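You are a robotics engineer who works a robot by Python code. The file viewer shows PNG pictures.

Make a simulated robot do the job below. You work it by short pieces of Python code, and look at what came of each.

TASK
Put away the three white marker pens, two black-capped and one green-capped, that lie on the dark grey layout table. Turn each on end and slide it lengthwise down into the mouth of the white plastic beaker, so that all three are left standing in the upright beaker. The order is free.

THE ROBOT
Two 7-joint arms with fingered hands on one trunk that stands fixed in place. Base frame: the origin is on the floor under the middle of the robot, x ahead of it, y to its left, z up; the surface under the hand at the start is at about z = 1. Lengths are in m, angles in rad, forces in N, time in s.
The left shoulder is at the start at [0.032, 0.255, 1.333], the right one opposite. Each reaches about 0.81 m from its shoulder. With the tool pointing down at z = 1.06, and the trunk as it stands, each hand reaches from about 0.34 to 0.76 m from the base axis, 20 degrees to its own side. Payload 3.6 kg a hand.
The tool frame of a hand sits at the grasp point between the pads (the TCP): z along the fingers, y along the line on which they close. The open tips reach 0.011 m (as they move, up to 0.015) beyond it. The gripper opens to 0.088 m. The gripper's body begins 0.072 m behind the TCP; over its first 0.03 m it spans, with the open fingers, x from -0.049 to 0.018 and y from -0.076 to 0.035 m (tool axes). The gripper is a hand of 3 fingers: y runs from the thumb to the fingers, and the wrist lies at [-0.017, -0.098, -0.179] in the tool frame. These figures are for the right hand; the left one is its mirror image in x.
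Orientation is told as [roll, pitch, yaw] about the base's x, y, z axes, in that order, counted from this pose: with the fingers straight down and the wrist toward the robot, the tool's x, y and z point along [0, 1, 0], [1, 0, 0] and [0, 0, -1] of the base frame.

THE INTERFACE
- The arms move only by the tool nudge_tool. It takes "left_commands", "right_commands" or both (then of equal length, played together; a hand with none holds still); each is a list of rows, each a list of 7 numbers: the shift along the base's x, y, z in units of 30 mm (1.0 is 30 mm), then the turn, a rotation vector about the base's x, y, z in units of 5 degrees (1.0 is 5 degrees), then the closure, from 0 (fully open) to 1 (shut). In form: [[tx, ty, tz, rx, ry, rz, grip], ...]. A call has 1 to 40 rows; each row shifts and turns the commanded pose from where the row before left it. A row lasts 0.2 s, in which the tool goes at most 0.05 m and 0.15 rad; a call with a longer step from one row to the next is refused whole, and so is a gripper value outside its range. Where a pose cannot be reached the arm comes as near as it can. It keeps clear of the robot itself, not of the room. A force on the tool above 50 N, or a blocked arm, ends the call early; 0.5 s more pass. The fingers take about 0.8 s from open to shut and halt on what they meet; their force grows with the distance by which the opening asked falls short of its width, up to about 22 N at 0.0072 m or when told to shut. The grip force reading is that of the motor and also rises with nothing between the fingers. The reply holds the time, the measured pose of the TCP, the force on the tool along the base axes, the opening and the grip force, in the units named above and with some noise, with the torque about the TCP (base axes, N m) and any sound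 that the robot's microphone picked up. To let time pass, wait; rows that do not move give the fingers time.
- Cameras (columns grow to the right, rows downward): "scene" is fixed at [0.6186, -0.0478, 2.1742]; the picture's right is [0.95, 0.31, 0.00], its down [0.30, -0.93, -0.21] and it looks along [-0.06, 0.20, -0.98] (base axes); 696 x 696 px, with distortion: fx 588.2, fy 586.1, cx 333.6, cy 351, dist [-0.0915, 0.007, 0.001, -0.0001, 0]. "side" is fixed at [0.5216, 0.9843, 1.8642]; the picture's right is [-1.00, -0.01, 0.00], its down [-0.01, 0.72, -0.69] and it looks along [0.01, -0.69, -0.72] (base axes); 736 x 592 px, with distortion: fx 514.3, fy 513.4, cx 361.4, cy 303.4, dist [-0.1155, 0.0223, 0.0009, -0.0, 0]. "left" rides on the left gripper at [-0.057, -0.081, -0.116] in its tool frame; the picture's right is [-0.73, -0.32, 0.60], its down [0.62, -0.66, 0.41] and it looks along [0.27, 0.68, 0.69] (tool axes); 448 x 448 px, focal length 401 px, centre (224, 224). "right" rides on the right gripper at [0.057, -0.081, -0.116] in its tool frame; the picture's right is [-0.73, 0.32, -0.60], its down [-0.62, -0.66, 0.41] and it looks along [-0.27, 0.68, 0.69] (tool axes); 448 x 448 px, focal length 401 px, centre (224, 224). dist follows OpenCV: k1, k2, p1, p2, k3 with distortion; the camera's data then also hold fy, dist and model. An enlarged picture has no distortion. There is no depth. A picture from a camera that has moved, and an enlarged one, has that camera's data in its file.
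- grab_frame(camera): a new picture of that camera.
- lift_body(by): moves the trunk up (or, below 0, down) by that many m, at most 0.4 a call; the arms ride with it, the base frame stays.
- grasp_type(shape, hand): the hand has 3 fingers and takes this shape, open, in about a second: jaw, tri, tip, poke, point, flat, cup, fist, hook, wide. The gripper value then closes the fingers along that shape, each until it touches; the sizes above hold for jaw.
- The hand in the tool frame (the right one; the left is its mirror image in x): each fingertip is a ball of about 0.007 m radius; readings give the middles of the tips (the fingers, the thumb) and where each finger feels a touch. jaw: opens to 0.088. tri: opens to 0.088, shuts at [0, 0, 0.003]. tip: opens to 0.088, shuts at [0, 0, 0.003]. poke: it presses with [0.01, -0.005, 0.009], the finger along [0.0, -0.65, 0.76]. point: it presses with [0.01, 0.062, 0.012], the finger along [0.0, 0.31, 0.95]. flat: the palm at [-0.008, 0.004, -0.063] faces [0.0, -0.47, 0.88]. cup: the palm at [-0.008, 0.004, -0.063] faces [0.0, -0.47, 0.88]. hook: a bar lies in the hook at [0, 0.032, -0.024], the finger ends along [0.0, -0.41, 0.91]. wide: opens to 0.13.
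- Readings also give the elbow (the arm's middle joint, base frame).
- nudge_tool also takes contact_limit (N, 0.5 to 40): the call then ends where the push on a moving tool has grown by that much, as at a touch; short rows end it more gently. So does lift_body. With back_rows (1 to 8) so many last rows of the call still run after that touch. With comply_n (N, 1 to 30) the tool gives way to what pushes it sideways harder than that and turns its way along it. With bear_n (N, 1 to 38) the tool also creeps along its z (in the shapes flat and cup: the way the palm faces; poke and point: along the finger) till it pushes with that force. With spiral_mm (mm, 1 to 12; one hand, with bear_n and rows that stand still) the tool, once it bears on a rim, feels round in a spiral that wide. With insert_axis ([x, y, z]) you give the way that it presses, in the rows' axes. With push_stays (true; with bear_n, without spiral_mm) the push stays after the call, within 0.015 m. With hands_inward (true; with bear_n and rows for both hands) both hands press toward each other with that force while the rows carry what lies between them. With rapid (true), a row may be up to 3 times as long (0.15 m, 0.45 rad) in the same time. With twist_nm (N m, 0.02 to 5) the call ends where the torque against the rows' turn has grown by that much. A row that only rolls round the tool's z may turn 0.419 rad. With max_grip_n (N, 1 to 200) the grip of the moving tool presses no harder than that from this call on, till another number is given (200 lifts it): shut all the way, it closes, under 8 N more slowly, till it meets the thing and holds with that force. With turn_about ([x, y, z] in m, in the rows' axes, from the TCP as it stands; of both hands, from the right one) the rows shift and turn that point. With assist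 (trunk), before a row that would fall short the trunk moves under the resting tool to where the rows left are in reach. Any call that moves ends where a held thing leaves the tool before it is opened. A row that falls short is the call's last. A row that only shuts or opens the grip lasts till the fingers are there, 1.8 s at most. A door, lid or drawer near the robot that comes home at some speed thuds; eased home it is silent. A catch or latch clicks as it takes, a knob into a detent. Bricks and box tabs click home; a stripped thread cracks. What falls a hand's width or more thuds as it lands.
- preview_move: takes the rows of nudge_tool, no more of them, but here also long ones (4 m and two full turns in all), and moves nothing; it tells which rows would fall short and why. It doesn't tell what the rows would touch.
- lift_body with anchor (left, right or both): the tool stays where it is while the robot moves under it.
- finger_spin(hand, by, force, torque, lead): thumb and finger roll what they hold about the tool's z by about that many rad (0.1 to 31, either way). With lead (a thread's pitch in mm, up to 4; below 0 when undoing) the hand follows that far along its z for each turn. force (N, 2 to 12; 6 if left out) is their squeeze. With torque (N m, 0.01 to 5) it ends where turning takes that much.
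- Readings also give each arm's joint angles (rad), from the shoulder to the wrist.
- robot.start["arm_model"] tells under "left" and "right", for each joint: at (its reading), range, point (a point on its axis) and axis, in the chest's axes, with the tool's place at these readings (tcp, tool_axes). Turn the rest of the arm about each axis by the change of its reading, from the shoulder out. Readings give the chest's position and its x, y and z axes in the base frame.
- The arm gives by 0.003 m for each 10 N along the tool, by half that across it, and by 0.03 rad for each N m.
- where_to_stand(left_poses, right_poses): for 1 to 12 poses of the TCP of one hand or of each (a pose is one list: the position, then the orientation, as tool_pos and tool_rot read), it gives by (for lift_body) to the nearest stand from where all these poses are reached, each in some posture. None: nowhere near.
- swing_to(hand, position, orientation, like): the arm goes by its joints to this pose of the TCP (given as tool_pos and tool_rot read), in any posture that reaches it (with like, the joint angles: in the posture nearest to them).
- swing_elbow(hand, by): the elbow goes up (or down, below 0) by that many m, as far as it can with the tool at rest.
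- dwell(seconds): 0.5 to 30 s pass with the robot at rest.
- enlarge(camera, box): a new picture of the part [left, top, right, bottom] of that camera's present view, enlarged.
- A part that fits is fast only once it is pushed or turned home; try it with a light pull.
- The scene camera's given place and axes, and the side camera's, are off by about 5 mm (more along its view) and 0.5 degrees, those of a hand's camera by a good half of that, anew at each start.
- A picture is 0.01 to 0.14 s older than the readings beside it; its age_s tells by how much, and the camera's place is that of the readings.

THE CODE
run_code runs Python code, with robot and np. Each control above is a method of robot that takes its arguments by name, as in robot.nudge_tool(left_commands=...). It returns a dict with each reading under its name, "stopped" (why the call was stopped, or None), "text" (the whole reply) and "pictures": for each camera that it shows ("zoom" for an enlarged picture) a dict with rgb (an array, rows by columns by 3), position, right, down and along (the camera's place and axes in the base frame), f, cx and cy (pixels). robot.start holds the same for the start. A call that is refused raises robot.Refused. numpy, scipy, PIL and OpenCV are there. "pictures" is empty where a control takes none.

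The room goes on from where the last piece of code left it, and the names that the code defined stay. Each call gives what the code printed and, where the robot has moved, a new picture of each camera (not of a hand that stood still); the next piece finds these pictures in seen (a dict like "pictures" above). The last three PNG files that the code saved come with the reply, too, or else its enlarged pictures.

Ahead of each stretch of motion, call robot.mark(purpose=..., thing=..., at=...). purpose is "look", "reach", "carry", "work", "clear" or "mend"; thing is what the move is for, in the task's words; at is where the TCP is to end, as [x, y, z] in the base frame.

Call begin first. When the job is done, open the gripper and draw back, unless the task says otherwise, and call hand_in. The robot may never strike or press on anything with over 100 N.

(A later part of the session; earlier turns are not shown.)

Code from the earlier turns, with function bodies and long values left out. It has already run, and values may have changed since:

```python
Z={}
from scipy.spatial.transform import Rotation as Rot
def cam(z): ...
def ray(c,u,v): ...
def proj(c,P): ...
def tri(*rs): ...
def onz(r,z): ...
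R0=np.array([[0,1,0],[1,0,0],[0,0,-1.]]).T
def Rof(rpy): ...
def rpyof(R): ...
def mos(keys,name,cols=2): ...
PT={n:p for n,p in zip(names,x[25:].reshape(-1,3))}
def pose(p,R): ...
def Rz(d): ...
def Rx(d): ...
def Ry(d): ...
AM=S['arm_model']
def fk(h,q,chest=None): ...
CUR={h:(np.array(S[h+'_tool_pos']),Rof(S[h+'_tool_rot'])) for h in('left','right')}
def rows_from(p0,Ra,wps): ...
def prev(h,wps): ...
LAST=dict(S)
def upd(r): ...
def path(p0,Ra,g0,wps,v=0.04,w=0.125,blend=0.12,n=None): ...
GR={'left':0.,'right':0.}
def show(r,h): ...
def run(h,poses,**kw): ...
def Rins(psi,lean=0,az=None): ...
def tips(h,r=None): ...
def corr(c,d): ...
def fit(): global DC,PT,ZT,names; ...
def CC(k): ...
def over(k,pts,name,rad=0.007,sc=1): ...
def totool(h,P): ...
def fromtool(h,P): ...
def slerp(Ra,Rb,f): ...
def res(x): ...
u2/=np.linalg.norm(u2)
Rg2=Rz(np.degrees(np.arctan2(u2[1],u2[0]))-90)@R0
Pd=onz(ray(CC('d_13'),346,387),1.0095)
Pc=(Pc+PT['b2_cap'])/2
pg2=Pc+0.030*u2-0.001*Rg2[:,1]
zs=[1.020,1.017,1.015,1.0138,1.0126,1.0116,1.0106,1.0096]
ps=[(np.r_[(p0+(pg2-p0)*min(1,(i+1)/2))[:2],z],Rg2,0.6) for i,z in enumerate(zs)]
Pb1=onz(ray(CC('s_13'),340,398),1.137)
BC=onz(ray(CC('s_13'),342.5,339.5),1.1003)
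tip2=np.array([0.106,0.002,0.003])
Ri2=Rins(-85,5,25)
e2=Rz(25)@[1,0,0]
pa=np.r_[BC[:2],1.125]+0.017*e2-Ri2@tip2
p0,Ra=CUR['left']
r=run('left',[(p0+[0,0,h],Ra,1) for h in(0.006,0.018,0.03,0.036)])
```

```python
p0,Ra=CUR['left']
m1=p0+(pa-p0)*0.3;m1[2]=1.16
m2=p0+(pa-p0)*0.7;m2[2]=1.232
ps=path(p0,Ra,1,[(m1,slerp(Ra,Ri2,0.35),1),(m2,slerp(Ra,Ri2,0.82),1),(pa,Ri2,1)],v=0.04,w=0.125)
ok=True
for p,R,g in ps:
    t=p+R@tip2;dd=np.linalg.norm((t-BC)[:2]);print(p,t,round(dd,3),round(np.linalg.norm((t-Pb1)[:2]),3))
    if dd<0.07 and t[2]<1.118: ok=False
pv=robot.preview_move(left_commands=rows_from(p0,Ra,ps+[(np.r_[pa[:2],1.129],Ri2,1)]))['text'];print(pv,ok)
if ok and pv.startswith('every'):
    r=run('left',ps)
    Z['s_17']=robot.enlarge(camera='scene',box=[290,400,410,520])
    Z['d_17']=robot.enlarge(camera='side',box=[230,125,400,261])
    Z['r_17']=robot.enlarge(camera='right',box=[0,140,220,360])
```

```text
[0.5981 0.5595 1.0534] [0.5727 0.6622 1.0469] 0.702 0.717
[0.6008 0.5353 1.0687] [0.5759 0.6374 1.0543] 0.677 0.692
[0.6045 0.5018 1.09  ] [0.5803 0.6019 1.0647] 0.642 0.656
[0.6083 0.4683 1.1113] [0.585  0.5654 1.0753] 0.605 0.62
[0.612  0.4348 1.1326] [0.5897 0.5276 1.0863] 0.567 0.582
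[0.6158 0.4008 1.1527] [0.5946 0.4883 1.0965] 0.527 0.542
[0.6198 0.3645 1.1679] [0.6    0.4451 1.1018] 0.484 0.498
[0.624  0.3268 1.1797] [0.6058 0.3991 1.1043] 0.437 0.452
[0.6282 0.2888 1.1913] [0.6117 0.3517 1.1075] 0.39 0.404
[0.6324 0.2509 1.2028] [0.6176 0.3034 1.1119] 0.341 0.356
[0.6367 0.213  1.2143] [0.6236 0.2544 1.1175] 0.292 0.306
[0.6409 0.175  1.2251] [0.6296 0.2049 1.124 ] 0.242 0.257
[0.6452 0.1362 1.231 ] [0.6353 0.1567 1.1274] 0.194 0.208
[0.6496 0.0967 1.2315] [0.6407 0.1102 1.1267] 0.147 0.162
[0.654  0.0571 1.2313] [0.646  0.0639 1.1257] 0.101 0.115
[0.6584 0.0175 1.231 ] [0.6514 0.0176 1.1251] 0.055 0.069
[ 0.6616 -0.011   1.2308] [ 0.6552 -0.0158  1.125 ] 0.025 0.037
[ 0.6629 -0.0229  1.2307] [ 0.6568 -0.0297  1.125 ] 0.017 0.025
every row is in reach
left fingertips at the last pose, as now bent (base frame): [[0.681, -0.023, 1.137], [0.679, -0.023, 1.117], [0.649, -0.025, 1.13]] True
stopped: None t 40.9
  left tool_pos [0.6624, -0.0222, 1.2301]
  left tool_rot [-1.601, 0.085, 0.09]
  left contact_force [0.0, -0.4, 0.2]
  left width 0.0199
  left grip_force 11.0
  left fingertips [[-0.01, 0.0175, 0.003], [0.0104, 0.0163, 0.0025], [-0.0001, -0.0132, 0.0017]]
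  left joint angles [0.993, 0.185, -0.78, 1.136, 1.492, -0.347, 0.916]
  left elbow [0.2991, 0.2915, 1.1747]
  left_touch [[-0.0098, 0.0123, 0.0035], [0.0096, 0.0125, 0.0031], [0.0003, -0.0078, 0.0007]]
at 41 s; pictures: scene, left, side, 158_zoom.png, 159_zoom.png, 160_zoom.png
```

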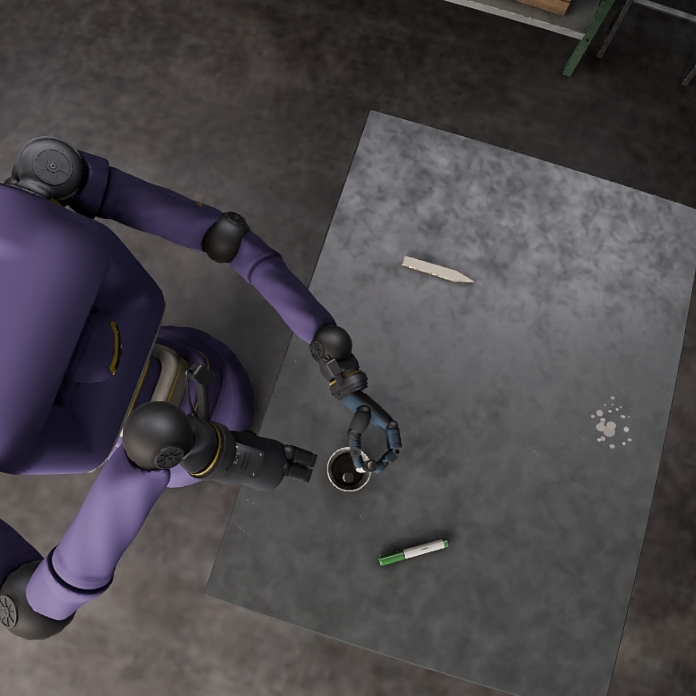

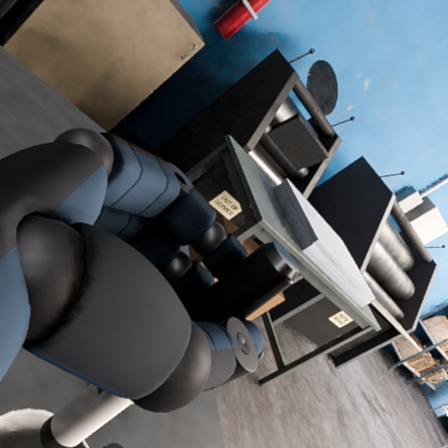

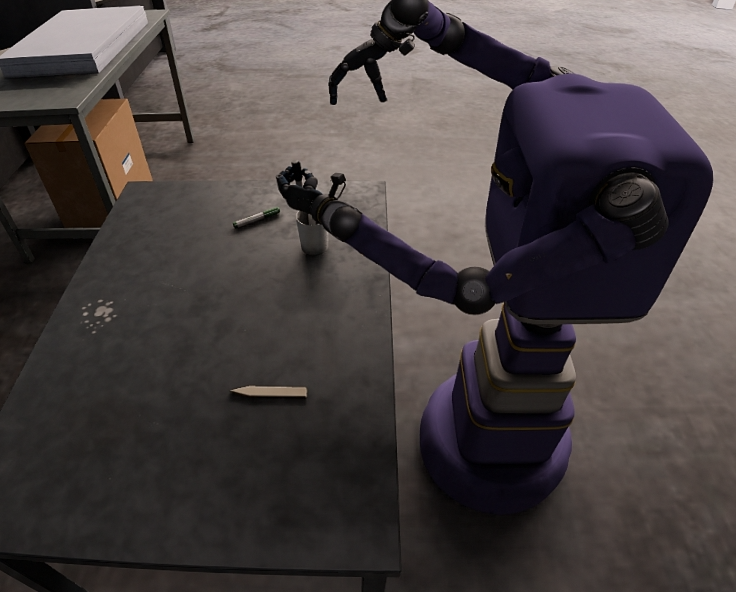

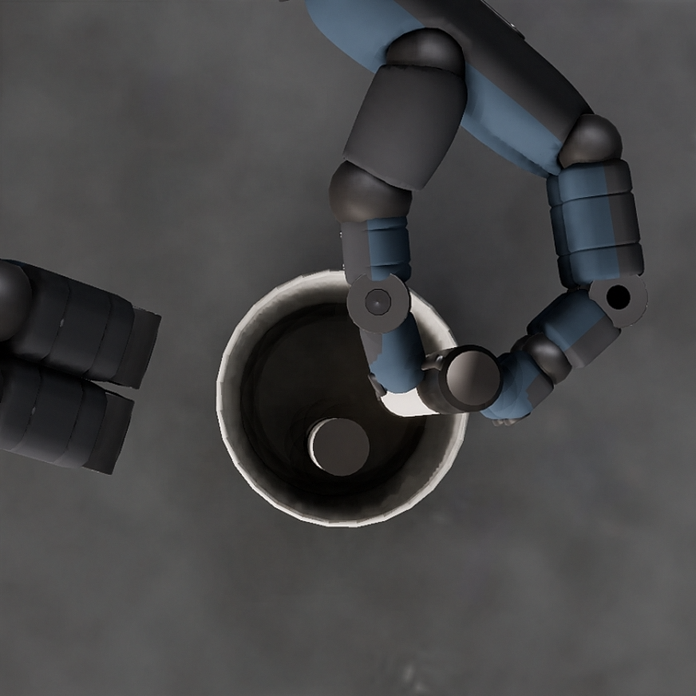

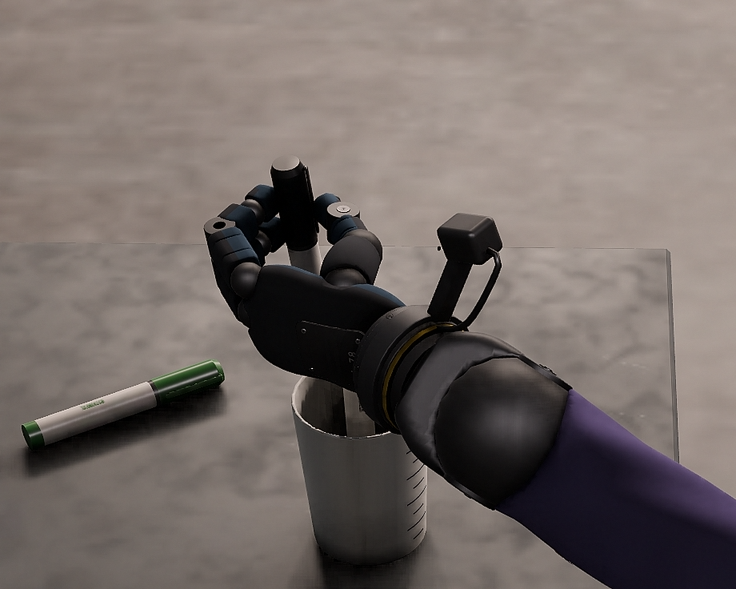

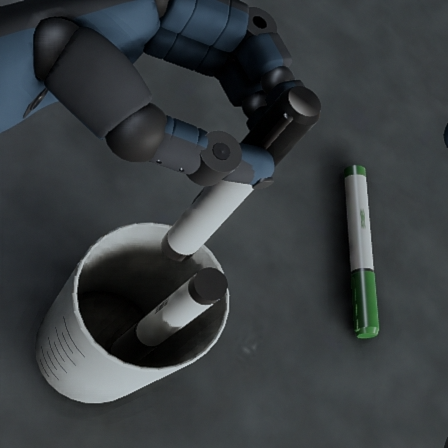

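```python
top,e=tri(ray(CC('s_17'),473,378),ray(CC('d_17'),285,163),ray(CC('r_17'),305,102));print(top,e,totool('left',top))
bot,e=tri(ray(CC('s_17'),398,391),ray(CC('r_17'),178,245));print(bot,e,totool('left',bot),np.linalg.norm(top-bot))
print('tip rel',bot-BC,'to pen1',bot-Pb1,'lean',np.degrees(np.arccos((top-bot)[2]/np.linalg.norm(top-bot))),np.degrees(np.arctan2(*(top-bot)[1::-1])))
print(tri(ray(CC('s_17'),341,446),ray(CC('r_17'),210,285)), totool('left',Pb1+[0,0,0.101]))
```

```text
[ 0.6689 -0.0241  1.2602] [0.0008, 0.0008, 0.001] [-0.0304  0.0037  0.0034]
[ 0.6562 -0.0297  1.1266] [0.0004, 0.0004] [0.1038 0.002  0.0037] 0.1342685423207507
tip rel [0.0149 0.0072 0.0263] to pen1 [ 0.0121  0.0217 -0.0104] lean 5.895101598210153 23.608263932727855
(array([ 0.6438, -0.0518,  1.1365]), [0.0007, 0.0007]) [-0.0053 -0.0214  0.0276]
at 41 s; pictures: none, as the robot has not moved
```

```python
p0,Ra=CUR['left']
pin=np.r_[p0[:2]+[0,0.0005],1.1295]
robot.mark(purpose='carry',thing='far black-capped marker pen',at=[float(a) for a in pin])
fr=[0.05,0.17,0.33,0.5,0.66,0.8,0.9,0.965,1.0]
r=run('left',[(p0+(pin-p0)*f,Ra,1) for f in fr])
Z['s_18']=robot.enlarge(camera='scene',box=[290,400,410,520])
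if r['stopped'] is None and r['left_width']>0.017 and np.linalg.norm(r['left_contact_force'])<2 and abs(r['left_tool_pos'][2]-1.1295)<0.003:
    robot.mark(purpose='clear',thing='far black-capped marker pen',at=[float(a) for a in CUR['left'][0]+[0,0.01,0.06]])
    r=upd(robot.nudge_tool(left_commands=[[0,0,0,0,0,0,0.73],[0,0,0,0,0,0,0.67],[0,0,0,0,0,0,0.62]]));GR['left']=0.62;show(r,'left')
    Z['s_19']=robot.enlarge(camera='scene',box=[290,400,410,520])
    Z['r_19']=robot.enlarge(camera='right',box=[0,170,200,370])
```

```text
stopped: None t 43.9
  left tool_pos [0.6631, -0.0209, 1.1304]
  left tool_rot [-1.599, 0.085, 0.09]
  left contact_force [0.4, 0.0, -0.8]
  left width 0.0193
  left grip_force 10.7
  left fingertips [[-0.01, 0.0175, 0.003], [0.0104, 0.0163, 0.0025], [-0.0001, -0.0132, 0.0017]]
  left joint angles [0.826, 0.021, -0.518, 0.897, 1.799, -0.457, 0.23]
  left elbow [0.2726, 0.2464, 1.1343]
  left_touch [[-0.0092, 0.0119, 0.0026], [0.0103, 0.0114, 0.0028], [0.0009, -0.0078, 0.0009]]
stopped: None t 45.7
  left tool_pos [0.663, -0.0212, 1.1303]
  left tool_rot [-1.599, 0.085, 0.09]
  left contact_force [0.6, 0.2, 0.3]
  left width 0.0339
  left grip_force 0.1
  left fingertips [[-0.0096, 0.0241, 0.0028], [0.0105, 0.0243, 0.003], [0.0013, -0.0233, 0.002]]
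  left joint angles [0.826, 0.021, -0.518, 0.895, 1.799, -0.457, 0.23]
  left elbow [0.2763, 0.2476, 1.133]
at 46 s; pictures: scene, left, side, 163_zoom.png, 165_zoom.png, 166_zoom.png
```

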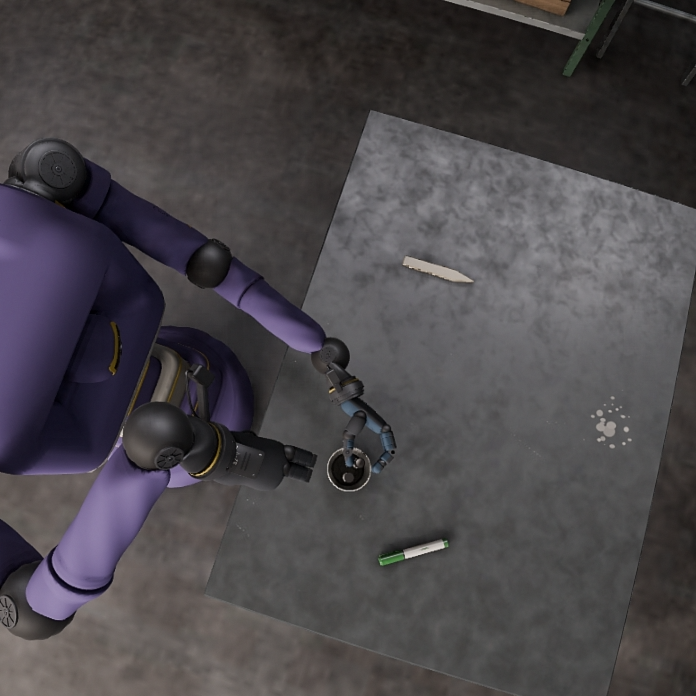

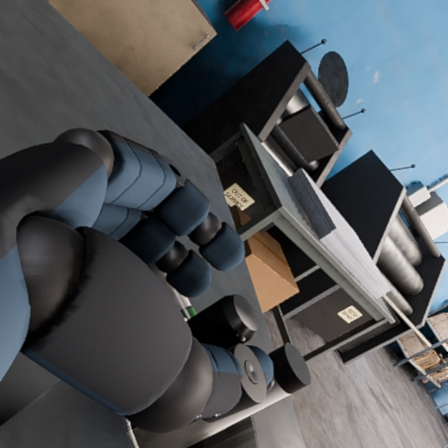

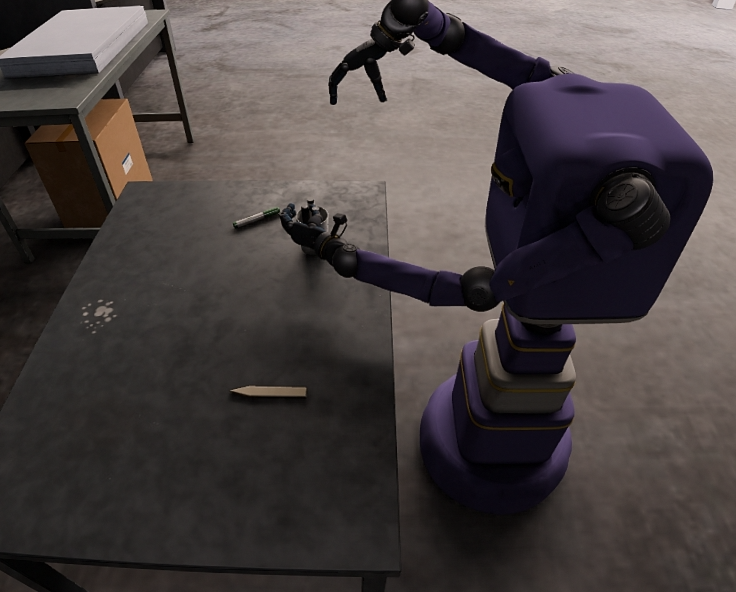

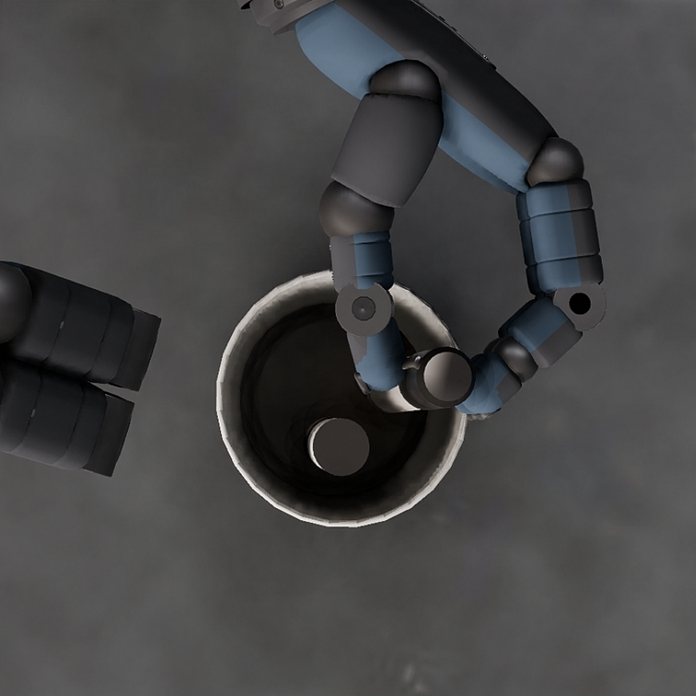

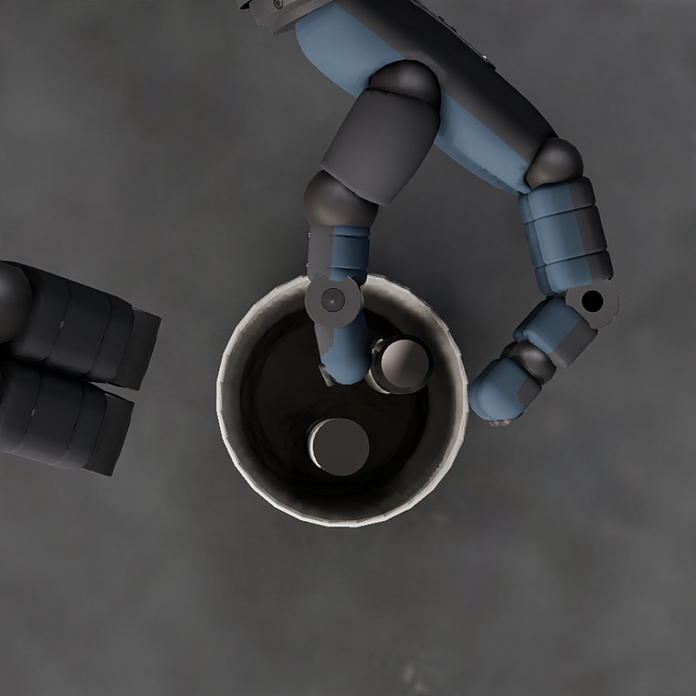

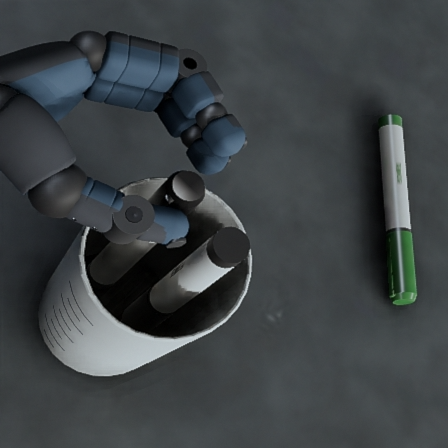

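```python
import re
ug=(PT['g_end']-PT['g_cap']);ug[2]=0;ug/=np.linalg.norm(ug)
pg3=PT['g_cap']+0.029*ug;pg3[2]=1.012;print(pg3,np.degrees(np.arctan2(ug[1],ug[0])))
for ty,tx in((0,0),(3,-3),(5,-4)):
  for yaw in(-58,-50,-45,-40,-35,-30,-20):
    R=Rz(yaw)@R0@Ry(ty)@Rx(tx)
    t=prev('right',[(pg3,R,0)])['text']
    m=re.search(r'trunk moved by (\S+) m',t)
    print(ty,tx,yaw,'wrist',pg3+R@[-0.017,-0.098,-0.179],m.group(1) if m else None)
```

```text
[ 0.7752 -0.1698  1.012 ] 32.05617931082712
0 0 -58 wrist [ 0.7088 -0.0957  1.191 ] None
0 0 -50 wrist [ 0.6992 -0.1056  1.191 ] None
0 0 -45 wrist [ 0.6938 -0.1125  1.191 ] None
0 0 -40 wrist [ 0.6892 -0.1198  1.191 ] -0.35
0 0 -35 wrist [ 0.6851 -0.1275  1.191 ] -0.3
0 0 -30 wrist [ 0.6818 -0.1355  1.191 ] -0.3
0 0 -20 wrist [ 0.6773 -0.1522  1.191 ] -0.25
3 -3 -58 wrist [ 0.6962 -0.0926  1.1845] None
3 -3 -50 wrist [ 0.6863 -0.1044  1.1845] -0.35
3 -3 -45 wrist [ 0.6809 -0.1124  1.1845] -0.3
3 -3 -40 wrist [ 0.6763 -0.1208  1.1845] -0.25
3 -3 -35 wrist [ 0.6724 -0.1296  1.1845] -0.25
3 -3 -30 wrist [ 0.6693 -0.1387  1.1845] -0.2
3 -3 -20 wrist [ 0.6655 -0.1576  1.1845] -0.2
5 -4 -58 wrist [ 0.6897 -0.0932  1.1816] None
5 -4 -50 wrist [ 0.6799 -0.1058  1.1816] -0.3
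5 -4 -45 wrist [ 0.6747 -0.1144  1.1816] -0.25
5 -4 -40 wrist [ 0.6702 -0.1233  1.1816] -0.25
5 -4 -35 wrist [ 0.6666 -0.1327  1.1816] -0.2
5 -4 -30 wrist [ 0.6637 -0.1423  1.1816] -0.2
5 -4 -20 wrist [ 0.6607 -0.162   1.1816] -0.15
at 46 s; pictures: scene, side
```

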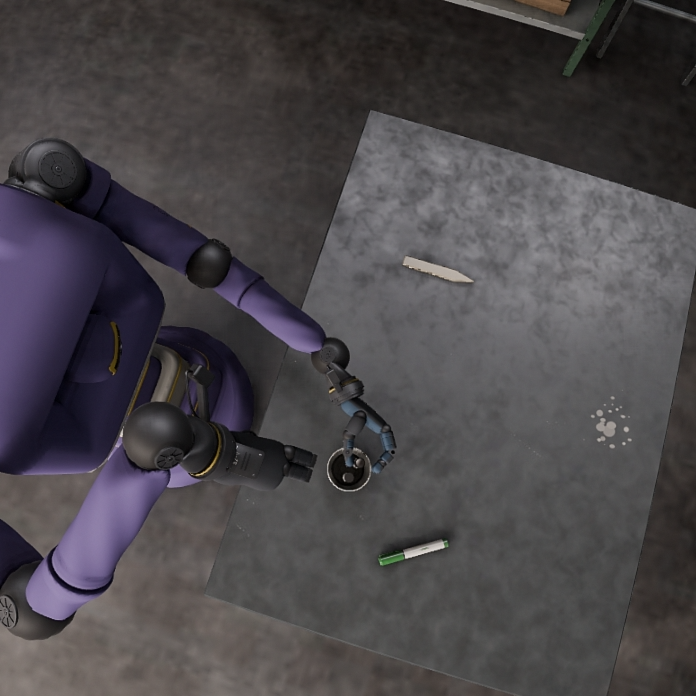

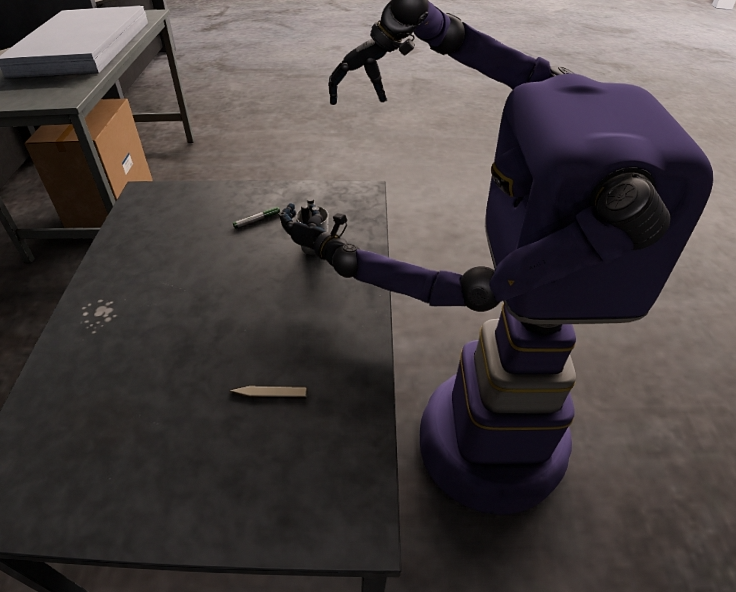

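```python
pl,Rl=CUR['left'];pr,Rr_=CUR['right']
Rg3=Rz(-38)@R0@Ry(2)@Rx(-3)
PL=np.array([0.51,0.31,1.40]);PR=np.array([0.63,-0.20,1.40])
psl=path(pl,Rl,0.62,[(pl+[-0.003,0.002,0.02],Rl,0.6),(pl+[-0.005,0.01,0.07],Rl,0.55),(PL,Rl,0.0)],v=0.04,blend=0.03)
psr=path(pr,Rr_,0,[(PR,Rz(-30)@R0@Ry(2)@Rx(-3),0.4)],n=len(psl))
for a,b in zip(psl,psr): print(a[0],round(a[2],2),b[0])
L=rows_from(pl,Rl,psl);Rw=rows_from(pr,Rr_,psr)
pv=robot.preview_move(left_commands=L,right_commands=Rw)['text'];print(pv)
if pv.startswith('every'):
    robot.mark(purpose='clear',thing='far black-capped marker pen',at=[float(a) for a in PL])
    r=upd(robot.nudge_tool(left_commands=L,right_commands=Rw));GR['left']=0;GR['right']=0.4;show(r,'left');show(r,'right')
    Z['s_20']=robot.enlarge(camera='scene',box=[300,420,400,520])
    Z['d_20']=robot.enlarge(camera='side',box=[255,180,365,268])
```

```text
[ 0.6615 -0.0199  1.142 ] 0.61 [ 0.5327 -0.0586  1.3959]
[ 0.6592 -0.0159  1.1701] 0.58 [ 0.5387 -0.0673  1.3962]
[ 0.654  -0.0026  1.2036] 0.54 [ 0.5469 -0.0793  1.3965]
[0.6403 0.0273 1.2242] 0.48 [ 0.5552 -0.0914  1.3969]
[0.6258 0.0586 1.2437] 0.43 [ 0.5635 -0.1034  1.3972]
[0.6114 0.09   1.2632] 0.38 [ 0.5718 -0.1155  1.3976]
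[0.5969 0.1213 1.2827] 0.32 [ 0.5801 -0.1275  1.3979]
[0.5825 0.1527 1.3022] 0.27 [ 0.5884 -0.1395  1.3982]
[0.5681 0.184  1.3217] 0.22 [ 0.5967 -0.1516  1.3986]
[0.5536 0.2153 1.3412] 0.16 [ 0.605  -0.1636  1.3989]
[0.5392 0.2467 1.3606] 0.11 [ 0.6133 -0.1757  1.3993]
[0.5247 0.278  1.3801] 0.05 [ 0.6215 -0.1877  1.3996]
[0.5143 0.3006 1.3942] 0.02 [ 0.6275 -0.1964  1.3999]
[0.51 0.31 1.4 ] 0.0 [ 0.63 -0.2   1.4 ]
every row is in reach
left fingertips at the last pose, as now bent (base frame): [[0.535, 0.309, 1.407], [0.533, 0.309, 1.387], [0.486, 0.306, 1.401]]
right fingertips at the last pose, as now bent (base frame): [[0.678, -0.216, 1.399], [0.668, -0.233, 1.399], [0.584, -0.174, 1.396]]
stopped: None t 49.9
  left tool_pos [0.5098, 0.3104, 1.3989]
  left tool_rot [-1.599, 0.085, 0.09]
  left contact_force [0.5, -0.2, -0.4]
  left width 0.0803
  left grip_force 0.1
  left fingertips [[-0.0102, 0.0513, 0.0032], [0.0103, 0.0512, 0.0027], [-0.0004, -0.0521, 0.0013]]
  left joint angles [0.731, 1.11, -0.229, 1.763, 2.07, -0.761, 1.005]
  left elbow [0.15, 0.5307, 1.2421]
stopped: None t 49.9
  right tool_pos [0.6272, -0.1989, 1.4001]
  right tool_rot [0.031, -0.047, -0.52]
  right contact_force [-0.1, -0.2, -0.1]
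  right width 0.0531
  right grip_force 0.0
  right fingertips [[0.0098, 0.0334, 0.0029], [-0.0105, 0.0345, 0.0032], [-0.0001, -0.0336, 0.0029]]
  right joint angles [1.972, 0.328, -1.389, 1.035, -2.066, 1.709, -2.032]
  right elbow [0.3149, -0.3291, 1.4494]
at 50 s; pictures: scene, right, left, side, 192_zoom.png, 193_zoom.png
```

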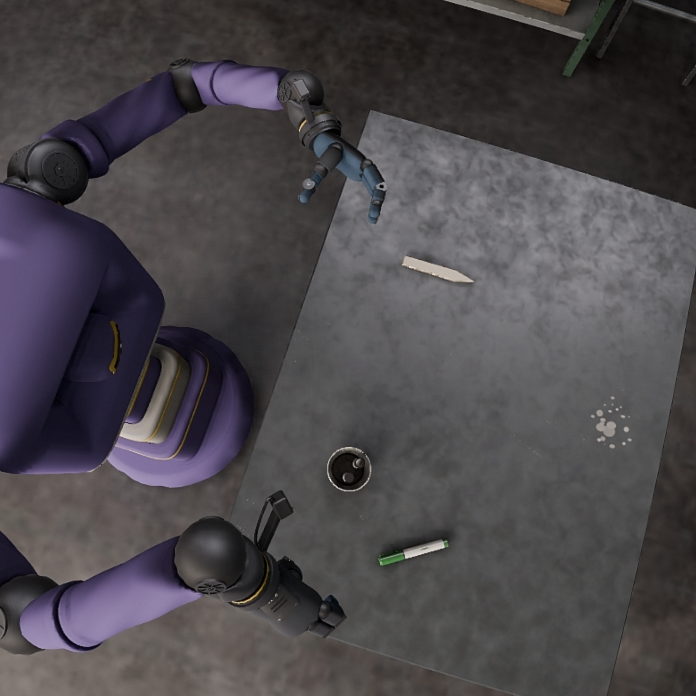

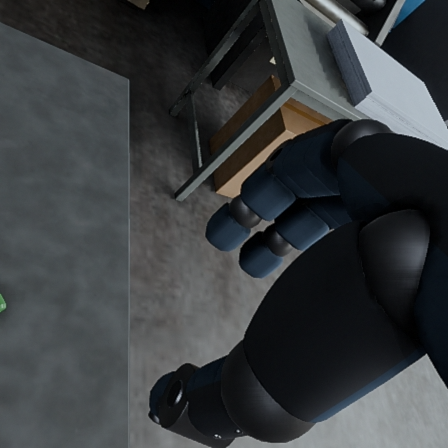

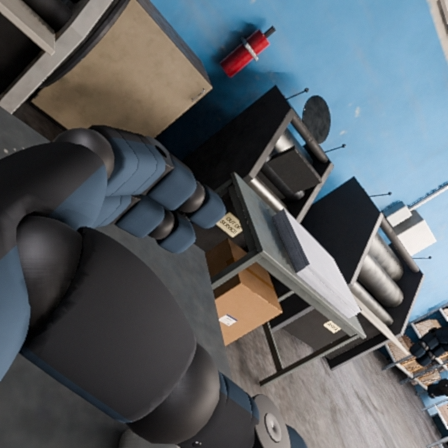

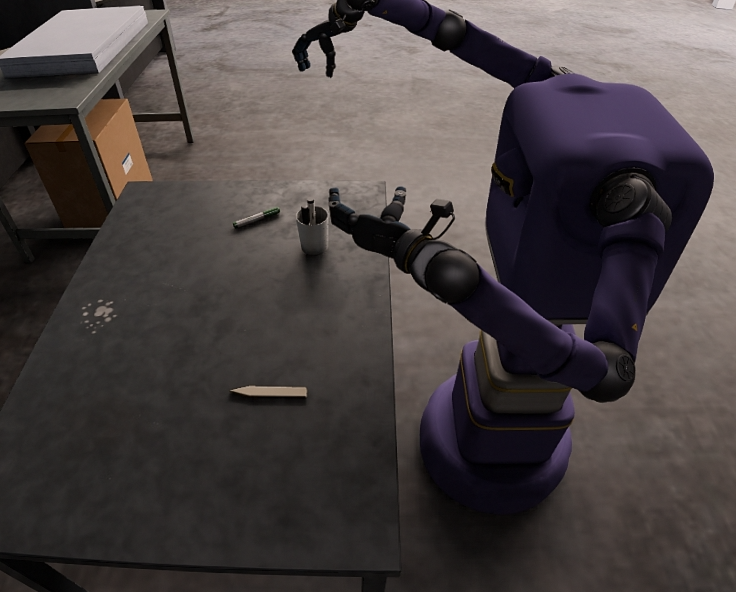

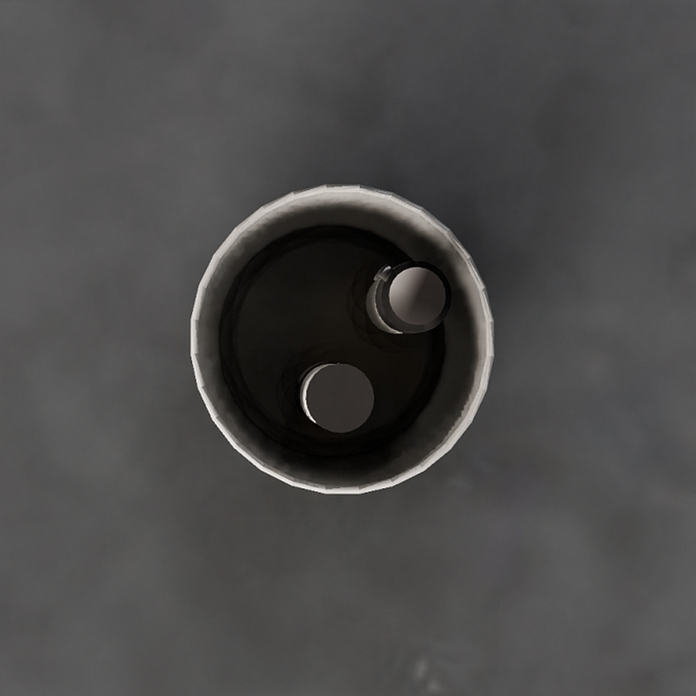

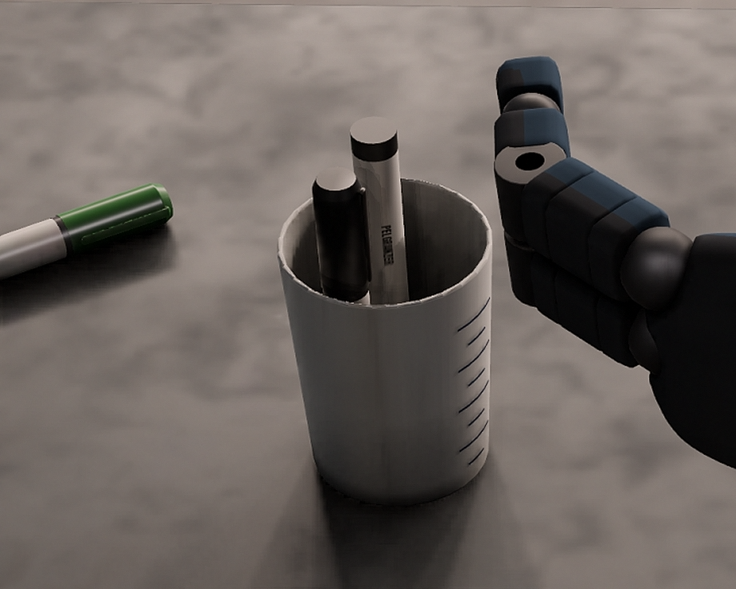

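```python
robot.mark(purpose='reach',thing='green-capped marker pen',at=[float(a) for a in pg3])
r=upd(robot.lift_body(by=-0.28));print(r['text'])
CH=(np.array(r['chest position']),np.array(r['chest axes']).T)
for h in('left','right'):
    P,RT,pts,_=fk(h,r[h+'_joint angles']);print(h,P,'shoulder',pts[1],'wrist',pts[5])
```

```text
clock: 54.0
left_tool_pos: [0.5101, 0.3088, 1.1199]
left_tool_rot: [-1.599, 0.088, 0.091]
left_contact_force: [-1.0, 0.1, 0.2]
left_moment: [0.0, -0.04, 0.01]
left_width: 0.0803
left_grip_force: 0.0
left_shape: jaw
left_fingertips: [[-0.0102, 0.0513, 0.0032], [0.0103, 0.0512, 0.0027], [-0.0004, -0.0521, 0.0013]]
left_joint angles: [0.518, 1.073, 0.283, 2.04, 1.948, -0.855, 1.206]
left_elbow: [0.1755, 0.534, 0.9261]
right_tool_pos: [0.6262, -0.2, 1.1197]
right_tool_rot: [0.03, -0.048, -0.527]
right_contact_force: [0.6, 0.1, 0.4]
right_moment: [0.01, -0.02, 0.01]
right_width: 0.0531
right_grip_force: 0.1
right_shape: jaw
right_fingertips: [[0.0098, 0.0334, 0.0029], [-0.0105, 0.0345, 0.0032], [-0.0001, -0.0336, 0.0029]]
right_joint angles: [2.239, 0.506, -1.424, 1.457, -1.934, 1.843, -1.798]
right_elbow: [0.3647, -0.3811, 1.1778]
trunk travel left (down, up): [-0.197, 0.561]
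chest position: [0.0922, -0.0001, 1.0551]
chest axes: [[0.9731, -0.0002, -0.2303], [0.0, 1.0, -0.0007], [0.2303, 0.0007, 0.9731]]
left [0.5064 0.3074 1.1226] shoulder [0.108  0.2534 1.0522] wrist [0.3908 0.4758 1.1092]
right [ 0.6234 -0.2011  1.1227] shoulder [ 0.1079 -0.2558  1.0521] wrist [ 0.5199 -0.167   1.2959]
at 54 s; pictures: scene, right, left, side
```

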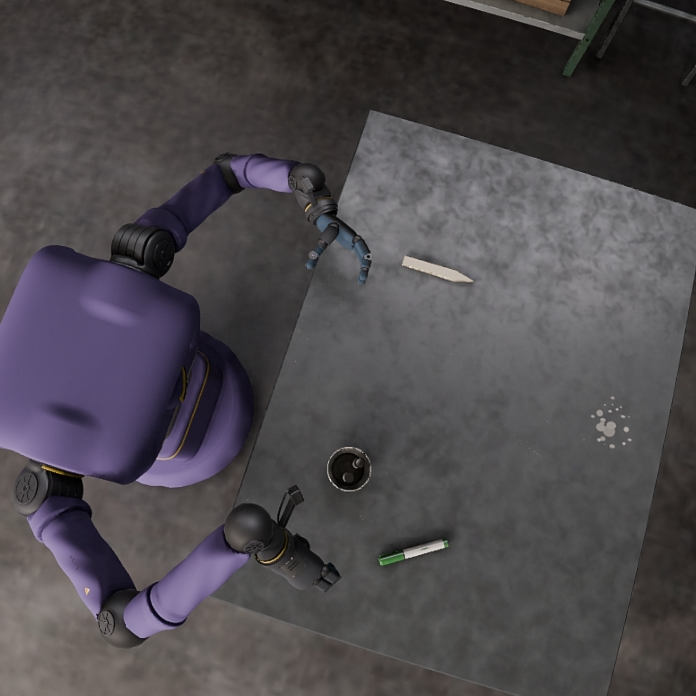

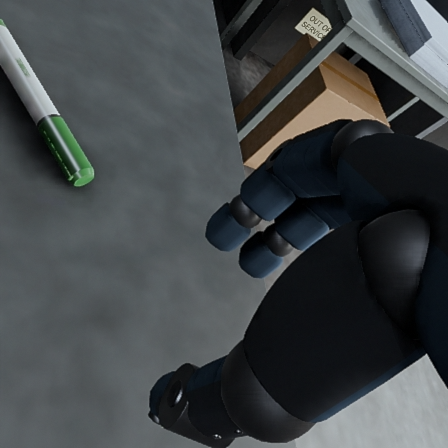

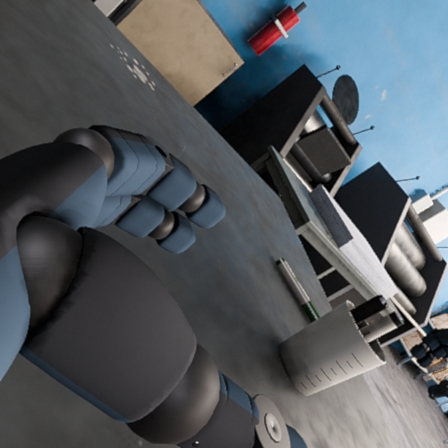

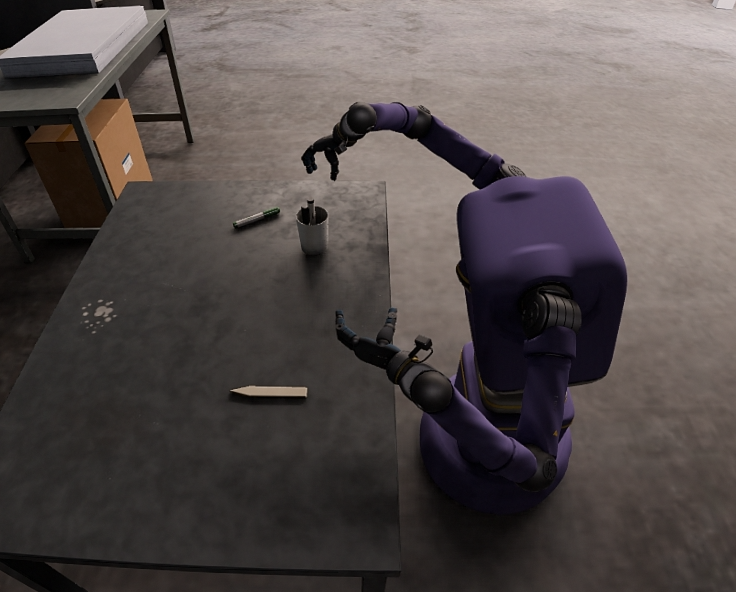

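```python
Z['r_21']=robot.enlarge(camera='right',box=[0,60,160,220])
SH=np.array([0.108,-0.256,1.052])
def wr(p,R): return p+R@[-0.017,-0.098,-0.179]
Pb2=onz(ray(CC('s_20'),417,296),1.137);print('pens',Pb1-BC,Pb2-BC)
for yaw in(-45,-42,-38,-35):
    R=Rz(yaw)@R0@Ry(2)@Rx(-3)
    print(yaw,np.linalg.norm(wr(pg3,R)-SH),np.linalg.norm(wr(pg3+[0,0,.02],R)-SH),prev('right',[(pg3+[-0.02,-0.012,0.04],R,.5),(pg3+[0,0,.012],R,.5),(pg3,R,.5)])['text'][:160])
def ik_track(h,q,poses,wq=None):
    out=[];q=np.array(q,float);rng=np.array(AM[h]['range'])
    for p,R,g in poses:
        for it in range(30):
            P,RT,pts,axs=fk(h,q)
            e=np.r_[p-P,0.3*Rot.from_matrix(R@RT.T).as_rotvec()]
            if np.linalg.norm(e)<2e-4: break
            J=np.array([np.r_[np.cross(a,P-o),0.3*a] for o,a in zip(pts,axs)]).T
            dq=J.T@np.linalg.solve(J@J.T+1e-4*np.eye(6),e)
            q=np.clip(q+dq*min(1,0.2/np.abs(dq).max()),rng[:,0],rng[:,1])
        out.append((q.copy(),np.linalg.norm(e),pts))
    return out
tip3=np.array([0.105,0.001,0.005])
Rg3=Rz(-38)@R0@Ry(2)@Rx(-3)
for psi in(-50,-35,-20,-5):
    Ri=Rins(psi,0,0);e3=Rz(160)@[1,0,0]
    pa=np.r_[BC[:2],1.125]+0.018*e3-Ri@tip3
    wps=[(pg3+[-0.02,-0.012,0.04],Rg3,.5),(pg3,Rg3,.5),(pg3+[-0.03,-0.02,0.05],Rg3,1),(np.array([0.64,-0.19,1.21]),slerp(Rg3,Ri,0.6),1),(pa,Ri,1),(np.r_[pa[:2],1.13],Ri,1)]
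    print(psi,'turn',np.degrees(Rot.from_matrix(Ri@Rg3.T).as_rotvec()),prev('right',wps)['text'][:250])
    o=ik_track('right',LAST['right_joint angles'],path(*CUR['right'],0,wps))
    print('   ',o[-1][0],max(a[1] for a in o),'elbow',o[-1][2][3],'wrist',o[-1][2][5])
```

```text
pens [ 0.0027 -0.0145  0.0367] [0.0139 0.0156 0.0367]
-45 0.6079396224489011 0.6126235815580238 right hand would fall short: row 2, 3 (row 2: the arm is stretched; short by 0.019 m and 0.0 rad; the last pose is in reach with the trunk moved by -0.05 m; wit
-42 0.6039506392352502 0.6086652961770824 right hand would fall short: row 2 (row 2: the arm is stretched; short by 0.008 m and 0.0 rad; another posture of the arm reaches the last pose; with assist the
-38 0.5990107410268892 0.6037639737540251 every row is in reach
right fingertips at the last pose, as now bent (base frame): [[0.81, -0.182, 1.011], [0.798, -0.198, 1.01], [0.751, -0.148, 1.007]]
-35 0.5956090605576576 0.6003892247168028 every row is in reach
right fingertips at the last pose, as now bent (base frame): [[0.811, -0.18, 1.011], [0.8, -0.197, 1.01], [0.75, -0.15, 1.007]]
-50 turn [-97.5082   0.8509  57.3247] every row is in reach
right fingertips at the last pose, as now bent (base frame): [[0.651, -0.007, 1.12], [0.651, -0.007, 1.14], [0.599, -0.051, 1.13]]
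    [ 2.4435 -0.0204 -1.9493  1.6412 -2.456   1.6328 -2.7849] 0.00016890819782717478 elbow [ 0.3635 -0.2224  1.2303] wrist [0.4304 0.0467 1.1467]
-35 turn [-99.3131 -12.1941  68.3248] every row is in reach
right fingertips at the last pose, as now bent (base frame): [[0.644, -0.002, 1.12], [0.644, -0.002, 1.14], [0.605, -0.057, 1.13]]
    [ 2.443   0.1579 -1.9272  1.8485 -2.6067  1.4401 -2.7852] 0.00013367679927086659 elbow [ 0.3641 -0.2779  1.2312] wrist [ 0.4171 -0.0061  1.1467]
-20 turn [-99.8829 -25.8315  79.0412] every row is in reach
right fingertips at the last pose, as now bent (base frame): [[0.636, 0.002, 1.12], [0.636, 0.002, 1.14], [0.613, -0.062, 1.13]]
    [ 2.3927  0.3511 -1.8862  1.9813 -2.7692  1.1897 -2.8377] 0.00011497209689114356 elbow [ 0.3639 -0.3371  1.2135] wrist [ 0.4178 -0.0606  1.1467]
-5 turn [-99.1126 -40.0441  89.3986] every row is in reach
right fingertips at the last pose, as now bent (base frame): [[0.627, 0.003, 1.12], [0.627, 0.003, 1.14], [0.622, -0.065, 1.13]]
    [ 2.2832  0.5401 -1.7957  2.0288 -2.8623  0.8638 -2.9505] 0.00631541970694149 elbow [ 0.3607 -0.3918  1.1777] wrist [ 0.4326 -0.1131  1.1467]
at 56 s; pictures: scene, side, 197_zoom.png
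```

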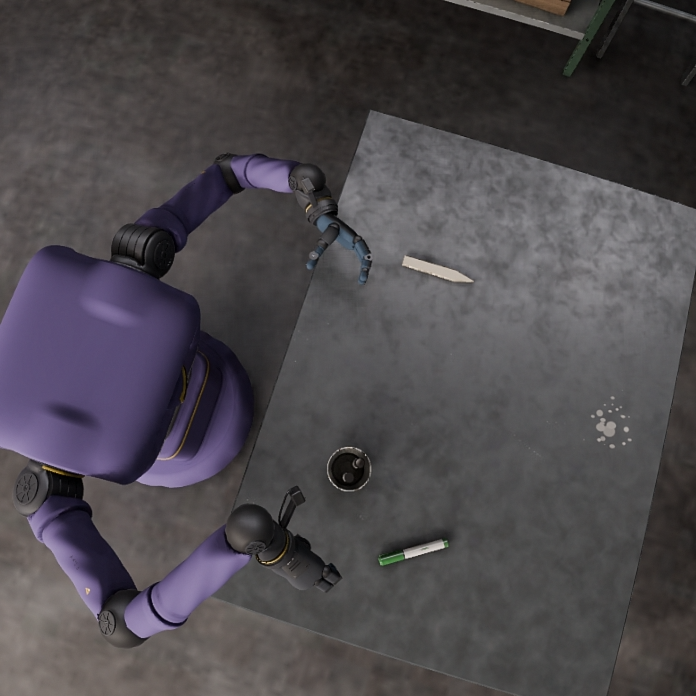

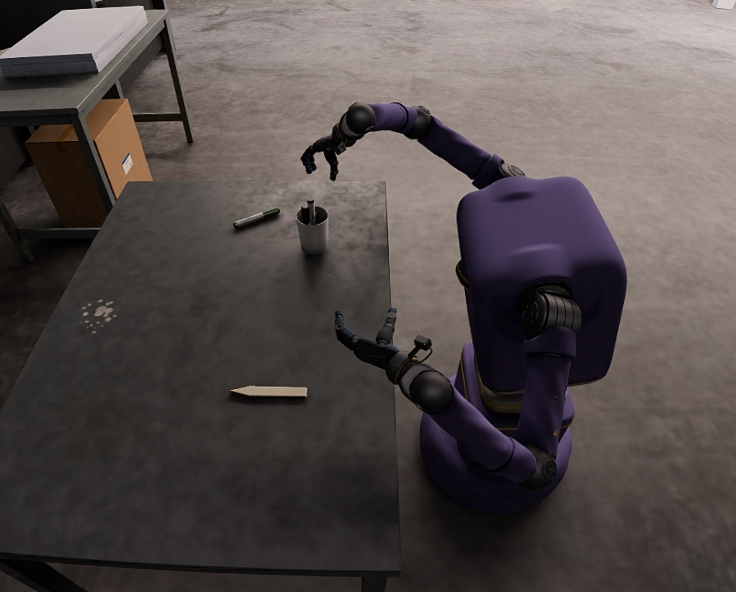

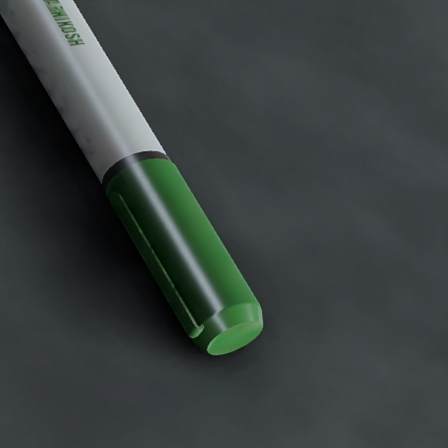

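```python
Pc=onz(ray(CC('r_21'),234,337),1.0095);print(Pc,PT['g_cap'])
Pc=(Pc+PT['g_cap'])/2
Rg3=Rz(-33)@R0@Ry(2)@Rx(-1.5)
pg3=Pc+0.028*ug-0.002*Rg3[:,1];pg3[2]=1.012
print(pg3,np.linalg.norm(wr(pg3,Rg3)-SH))
pre=pg3+[0,0,0.011]-0.004*ug
p0,Ra=CUR['right']
ps=path(p0,Ra,0.4,[(pg3-0.04*ug+[0,0,0.04],Rg3,0.33),(pre,Rg3,0.33)],v=0.025)
for p,R,g in ps:
    c=p+R@[0.057,-0.081,-0.116];print(p,'cam',c,round(np.linalg.norm(c-Pb1),3),round(np.linalg.norm(wr(p,R)-SH),4))
pv=robot.preview_move(right_commands=rows_from(p0,Ra,ps+[(pg3,Rg3,0.33)]))['text'];print(pv)
if pv.startswith('every'):
    robot.mark(purpose='reach',thing='green-capped marker pen',at=[float(a) for a in pg3])
    r=run('right',ps)
    Z['r_22']=robot.enlarge(camera='right',box=[60,150,320,410])
    Z['s_22']=robot.enlarge(camera='scene',box=[330,480,460,610])
    Z['d_22']=robot.enlarge(camera='side',box=[215,150,345,254])
```

```text
[ 0.7509 -0.1833  1.0095] [ 0.7506 -0.1852  1.0099]
[ 0.7728 -0.1683  1.012 ] 0.5952172545185689
[ 0.6319 -0.1995  1.1163] cam [ 0.5843 -0.1097  1.23  ] 0.125 0.4919
[ 0.6455 -0.1982  1.1081] cam [ 0.5987 -0.1083  1.2221] 0.112 0.5007
[ 0.6644 -0.1964  1.0967] cam [ 0.6187 -0.1065  1.2111] 0.096 0.5135
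[ 0.6834 -0.1947  1.0854] cam [ 0.6387 -0.1047  1.2001] 0.083 0.5269
[ 0.7023 -0.1929  1.074 ] cam [ 0.6586 -0.1028  1.1891] 0.075 0.541
[ 0.7211 -0.191   1.0625] cam [ 0.6785 -0.1008  1.178 ] 0.073 0.5555
[ 0.7388 -0.1872  1.0505] cam [ 0.697  -0.097   1.1661] 0.076 0.5695
[ 0.7544 -0.1796  1.0371] cam [ 0.7128 -0.0894  1.1529] 0.08 0.5819
[ 0.765  -0.1732  1.0272] cam [ 0.7234 -0.083   1.1429] 0.086 0.5905
[ 0.7694 -0.1704  1.023 ] cam [ 0.7278 -0.0802  1.1388] 0.089 0.5942
every row is in reach
right fingertips at the last pose, as now bent (base frame): [[0.809, -0.178, 1.01], [0.798, -0.194, 1.009], [0.746, -0.149, 1.008]]
stopped: None t 60.8
  right tool_pos [0.7726, -0.1701, 1.0238]
  right tool_rot [0.037, -0.03, -0.571]
  right contact_force [0.1, 0.0, 0.1]
  right width 0.0591
  right grip_force 0.0
  right fingertips [[0.0103, 0.0361, 0.0029], [-0.0099, 0.0364, 0.0021], [0.0002, -0.0376, 0.0029]]
  right joint angles [2.058, 0.07, -1.552, 0.567, -2.037, 1.44, -2.077]
  right elbow [0.4102, -0.2477, 1.1329]
at 61 s; pictures: scene, right, side, 209_zoom.png, 210_zoom.png, 211_zoom.png
```

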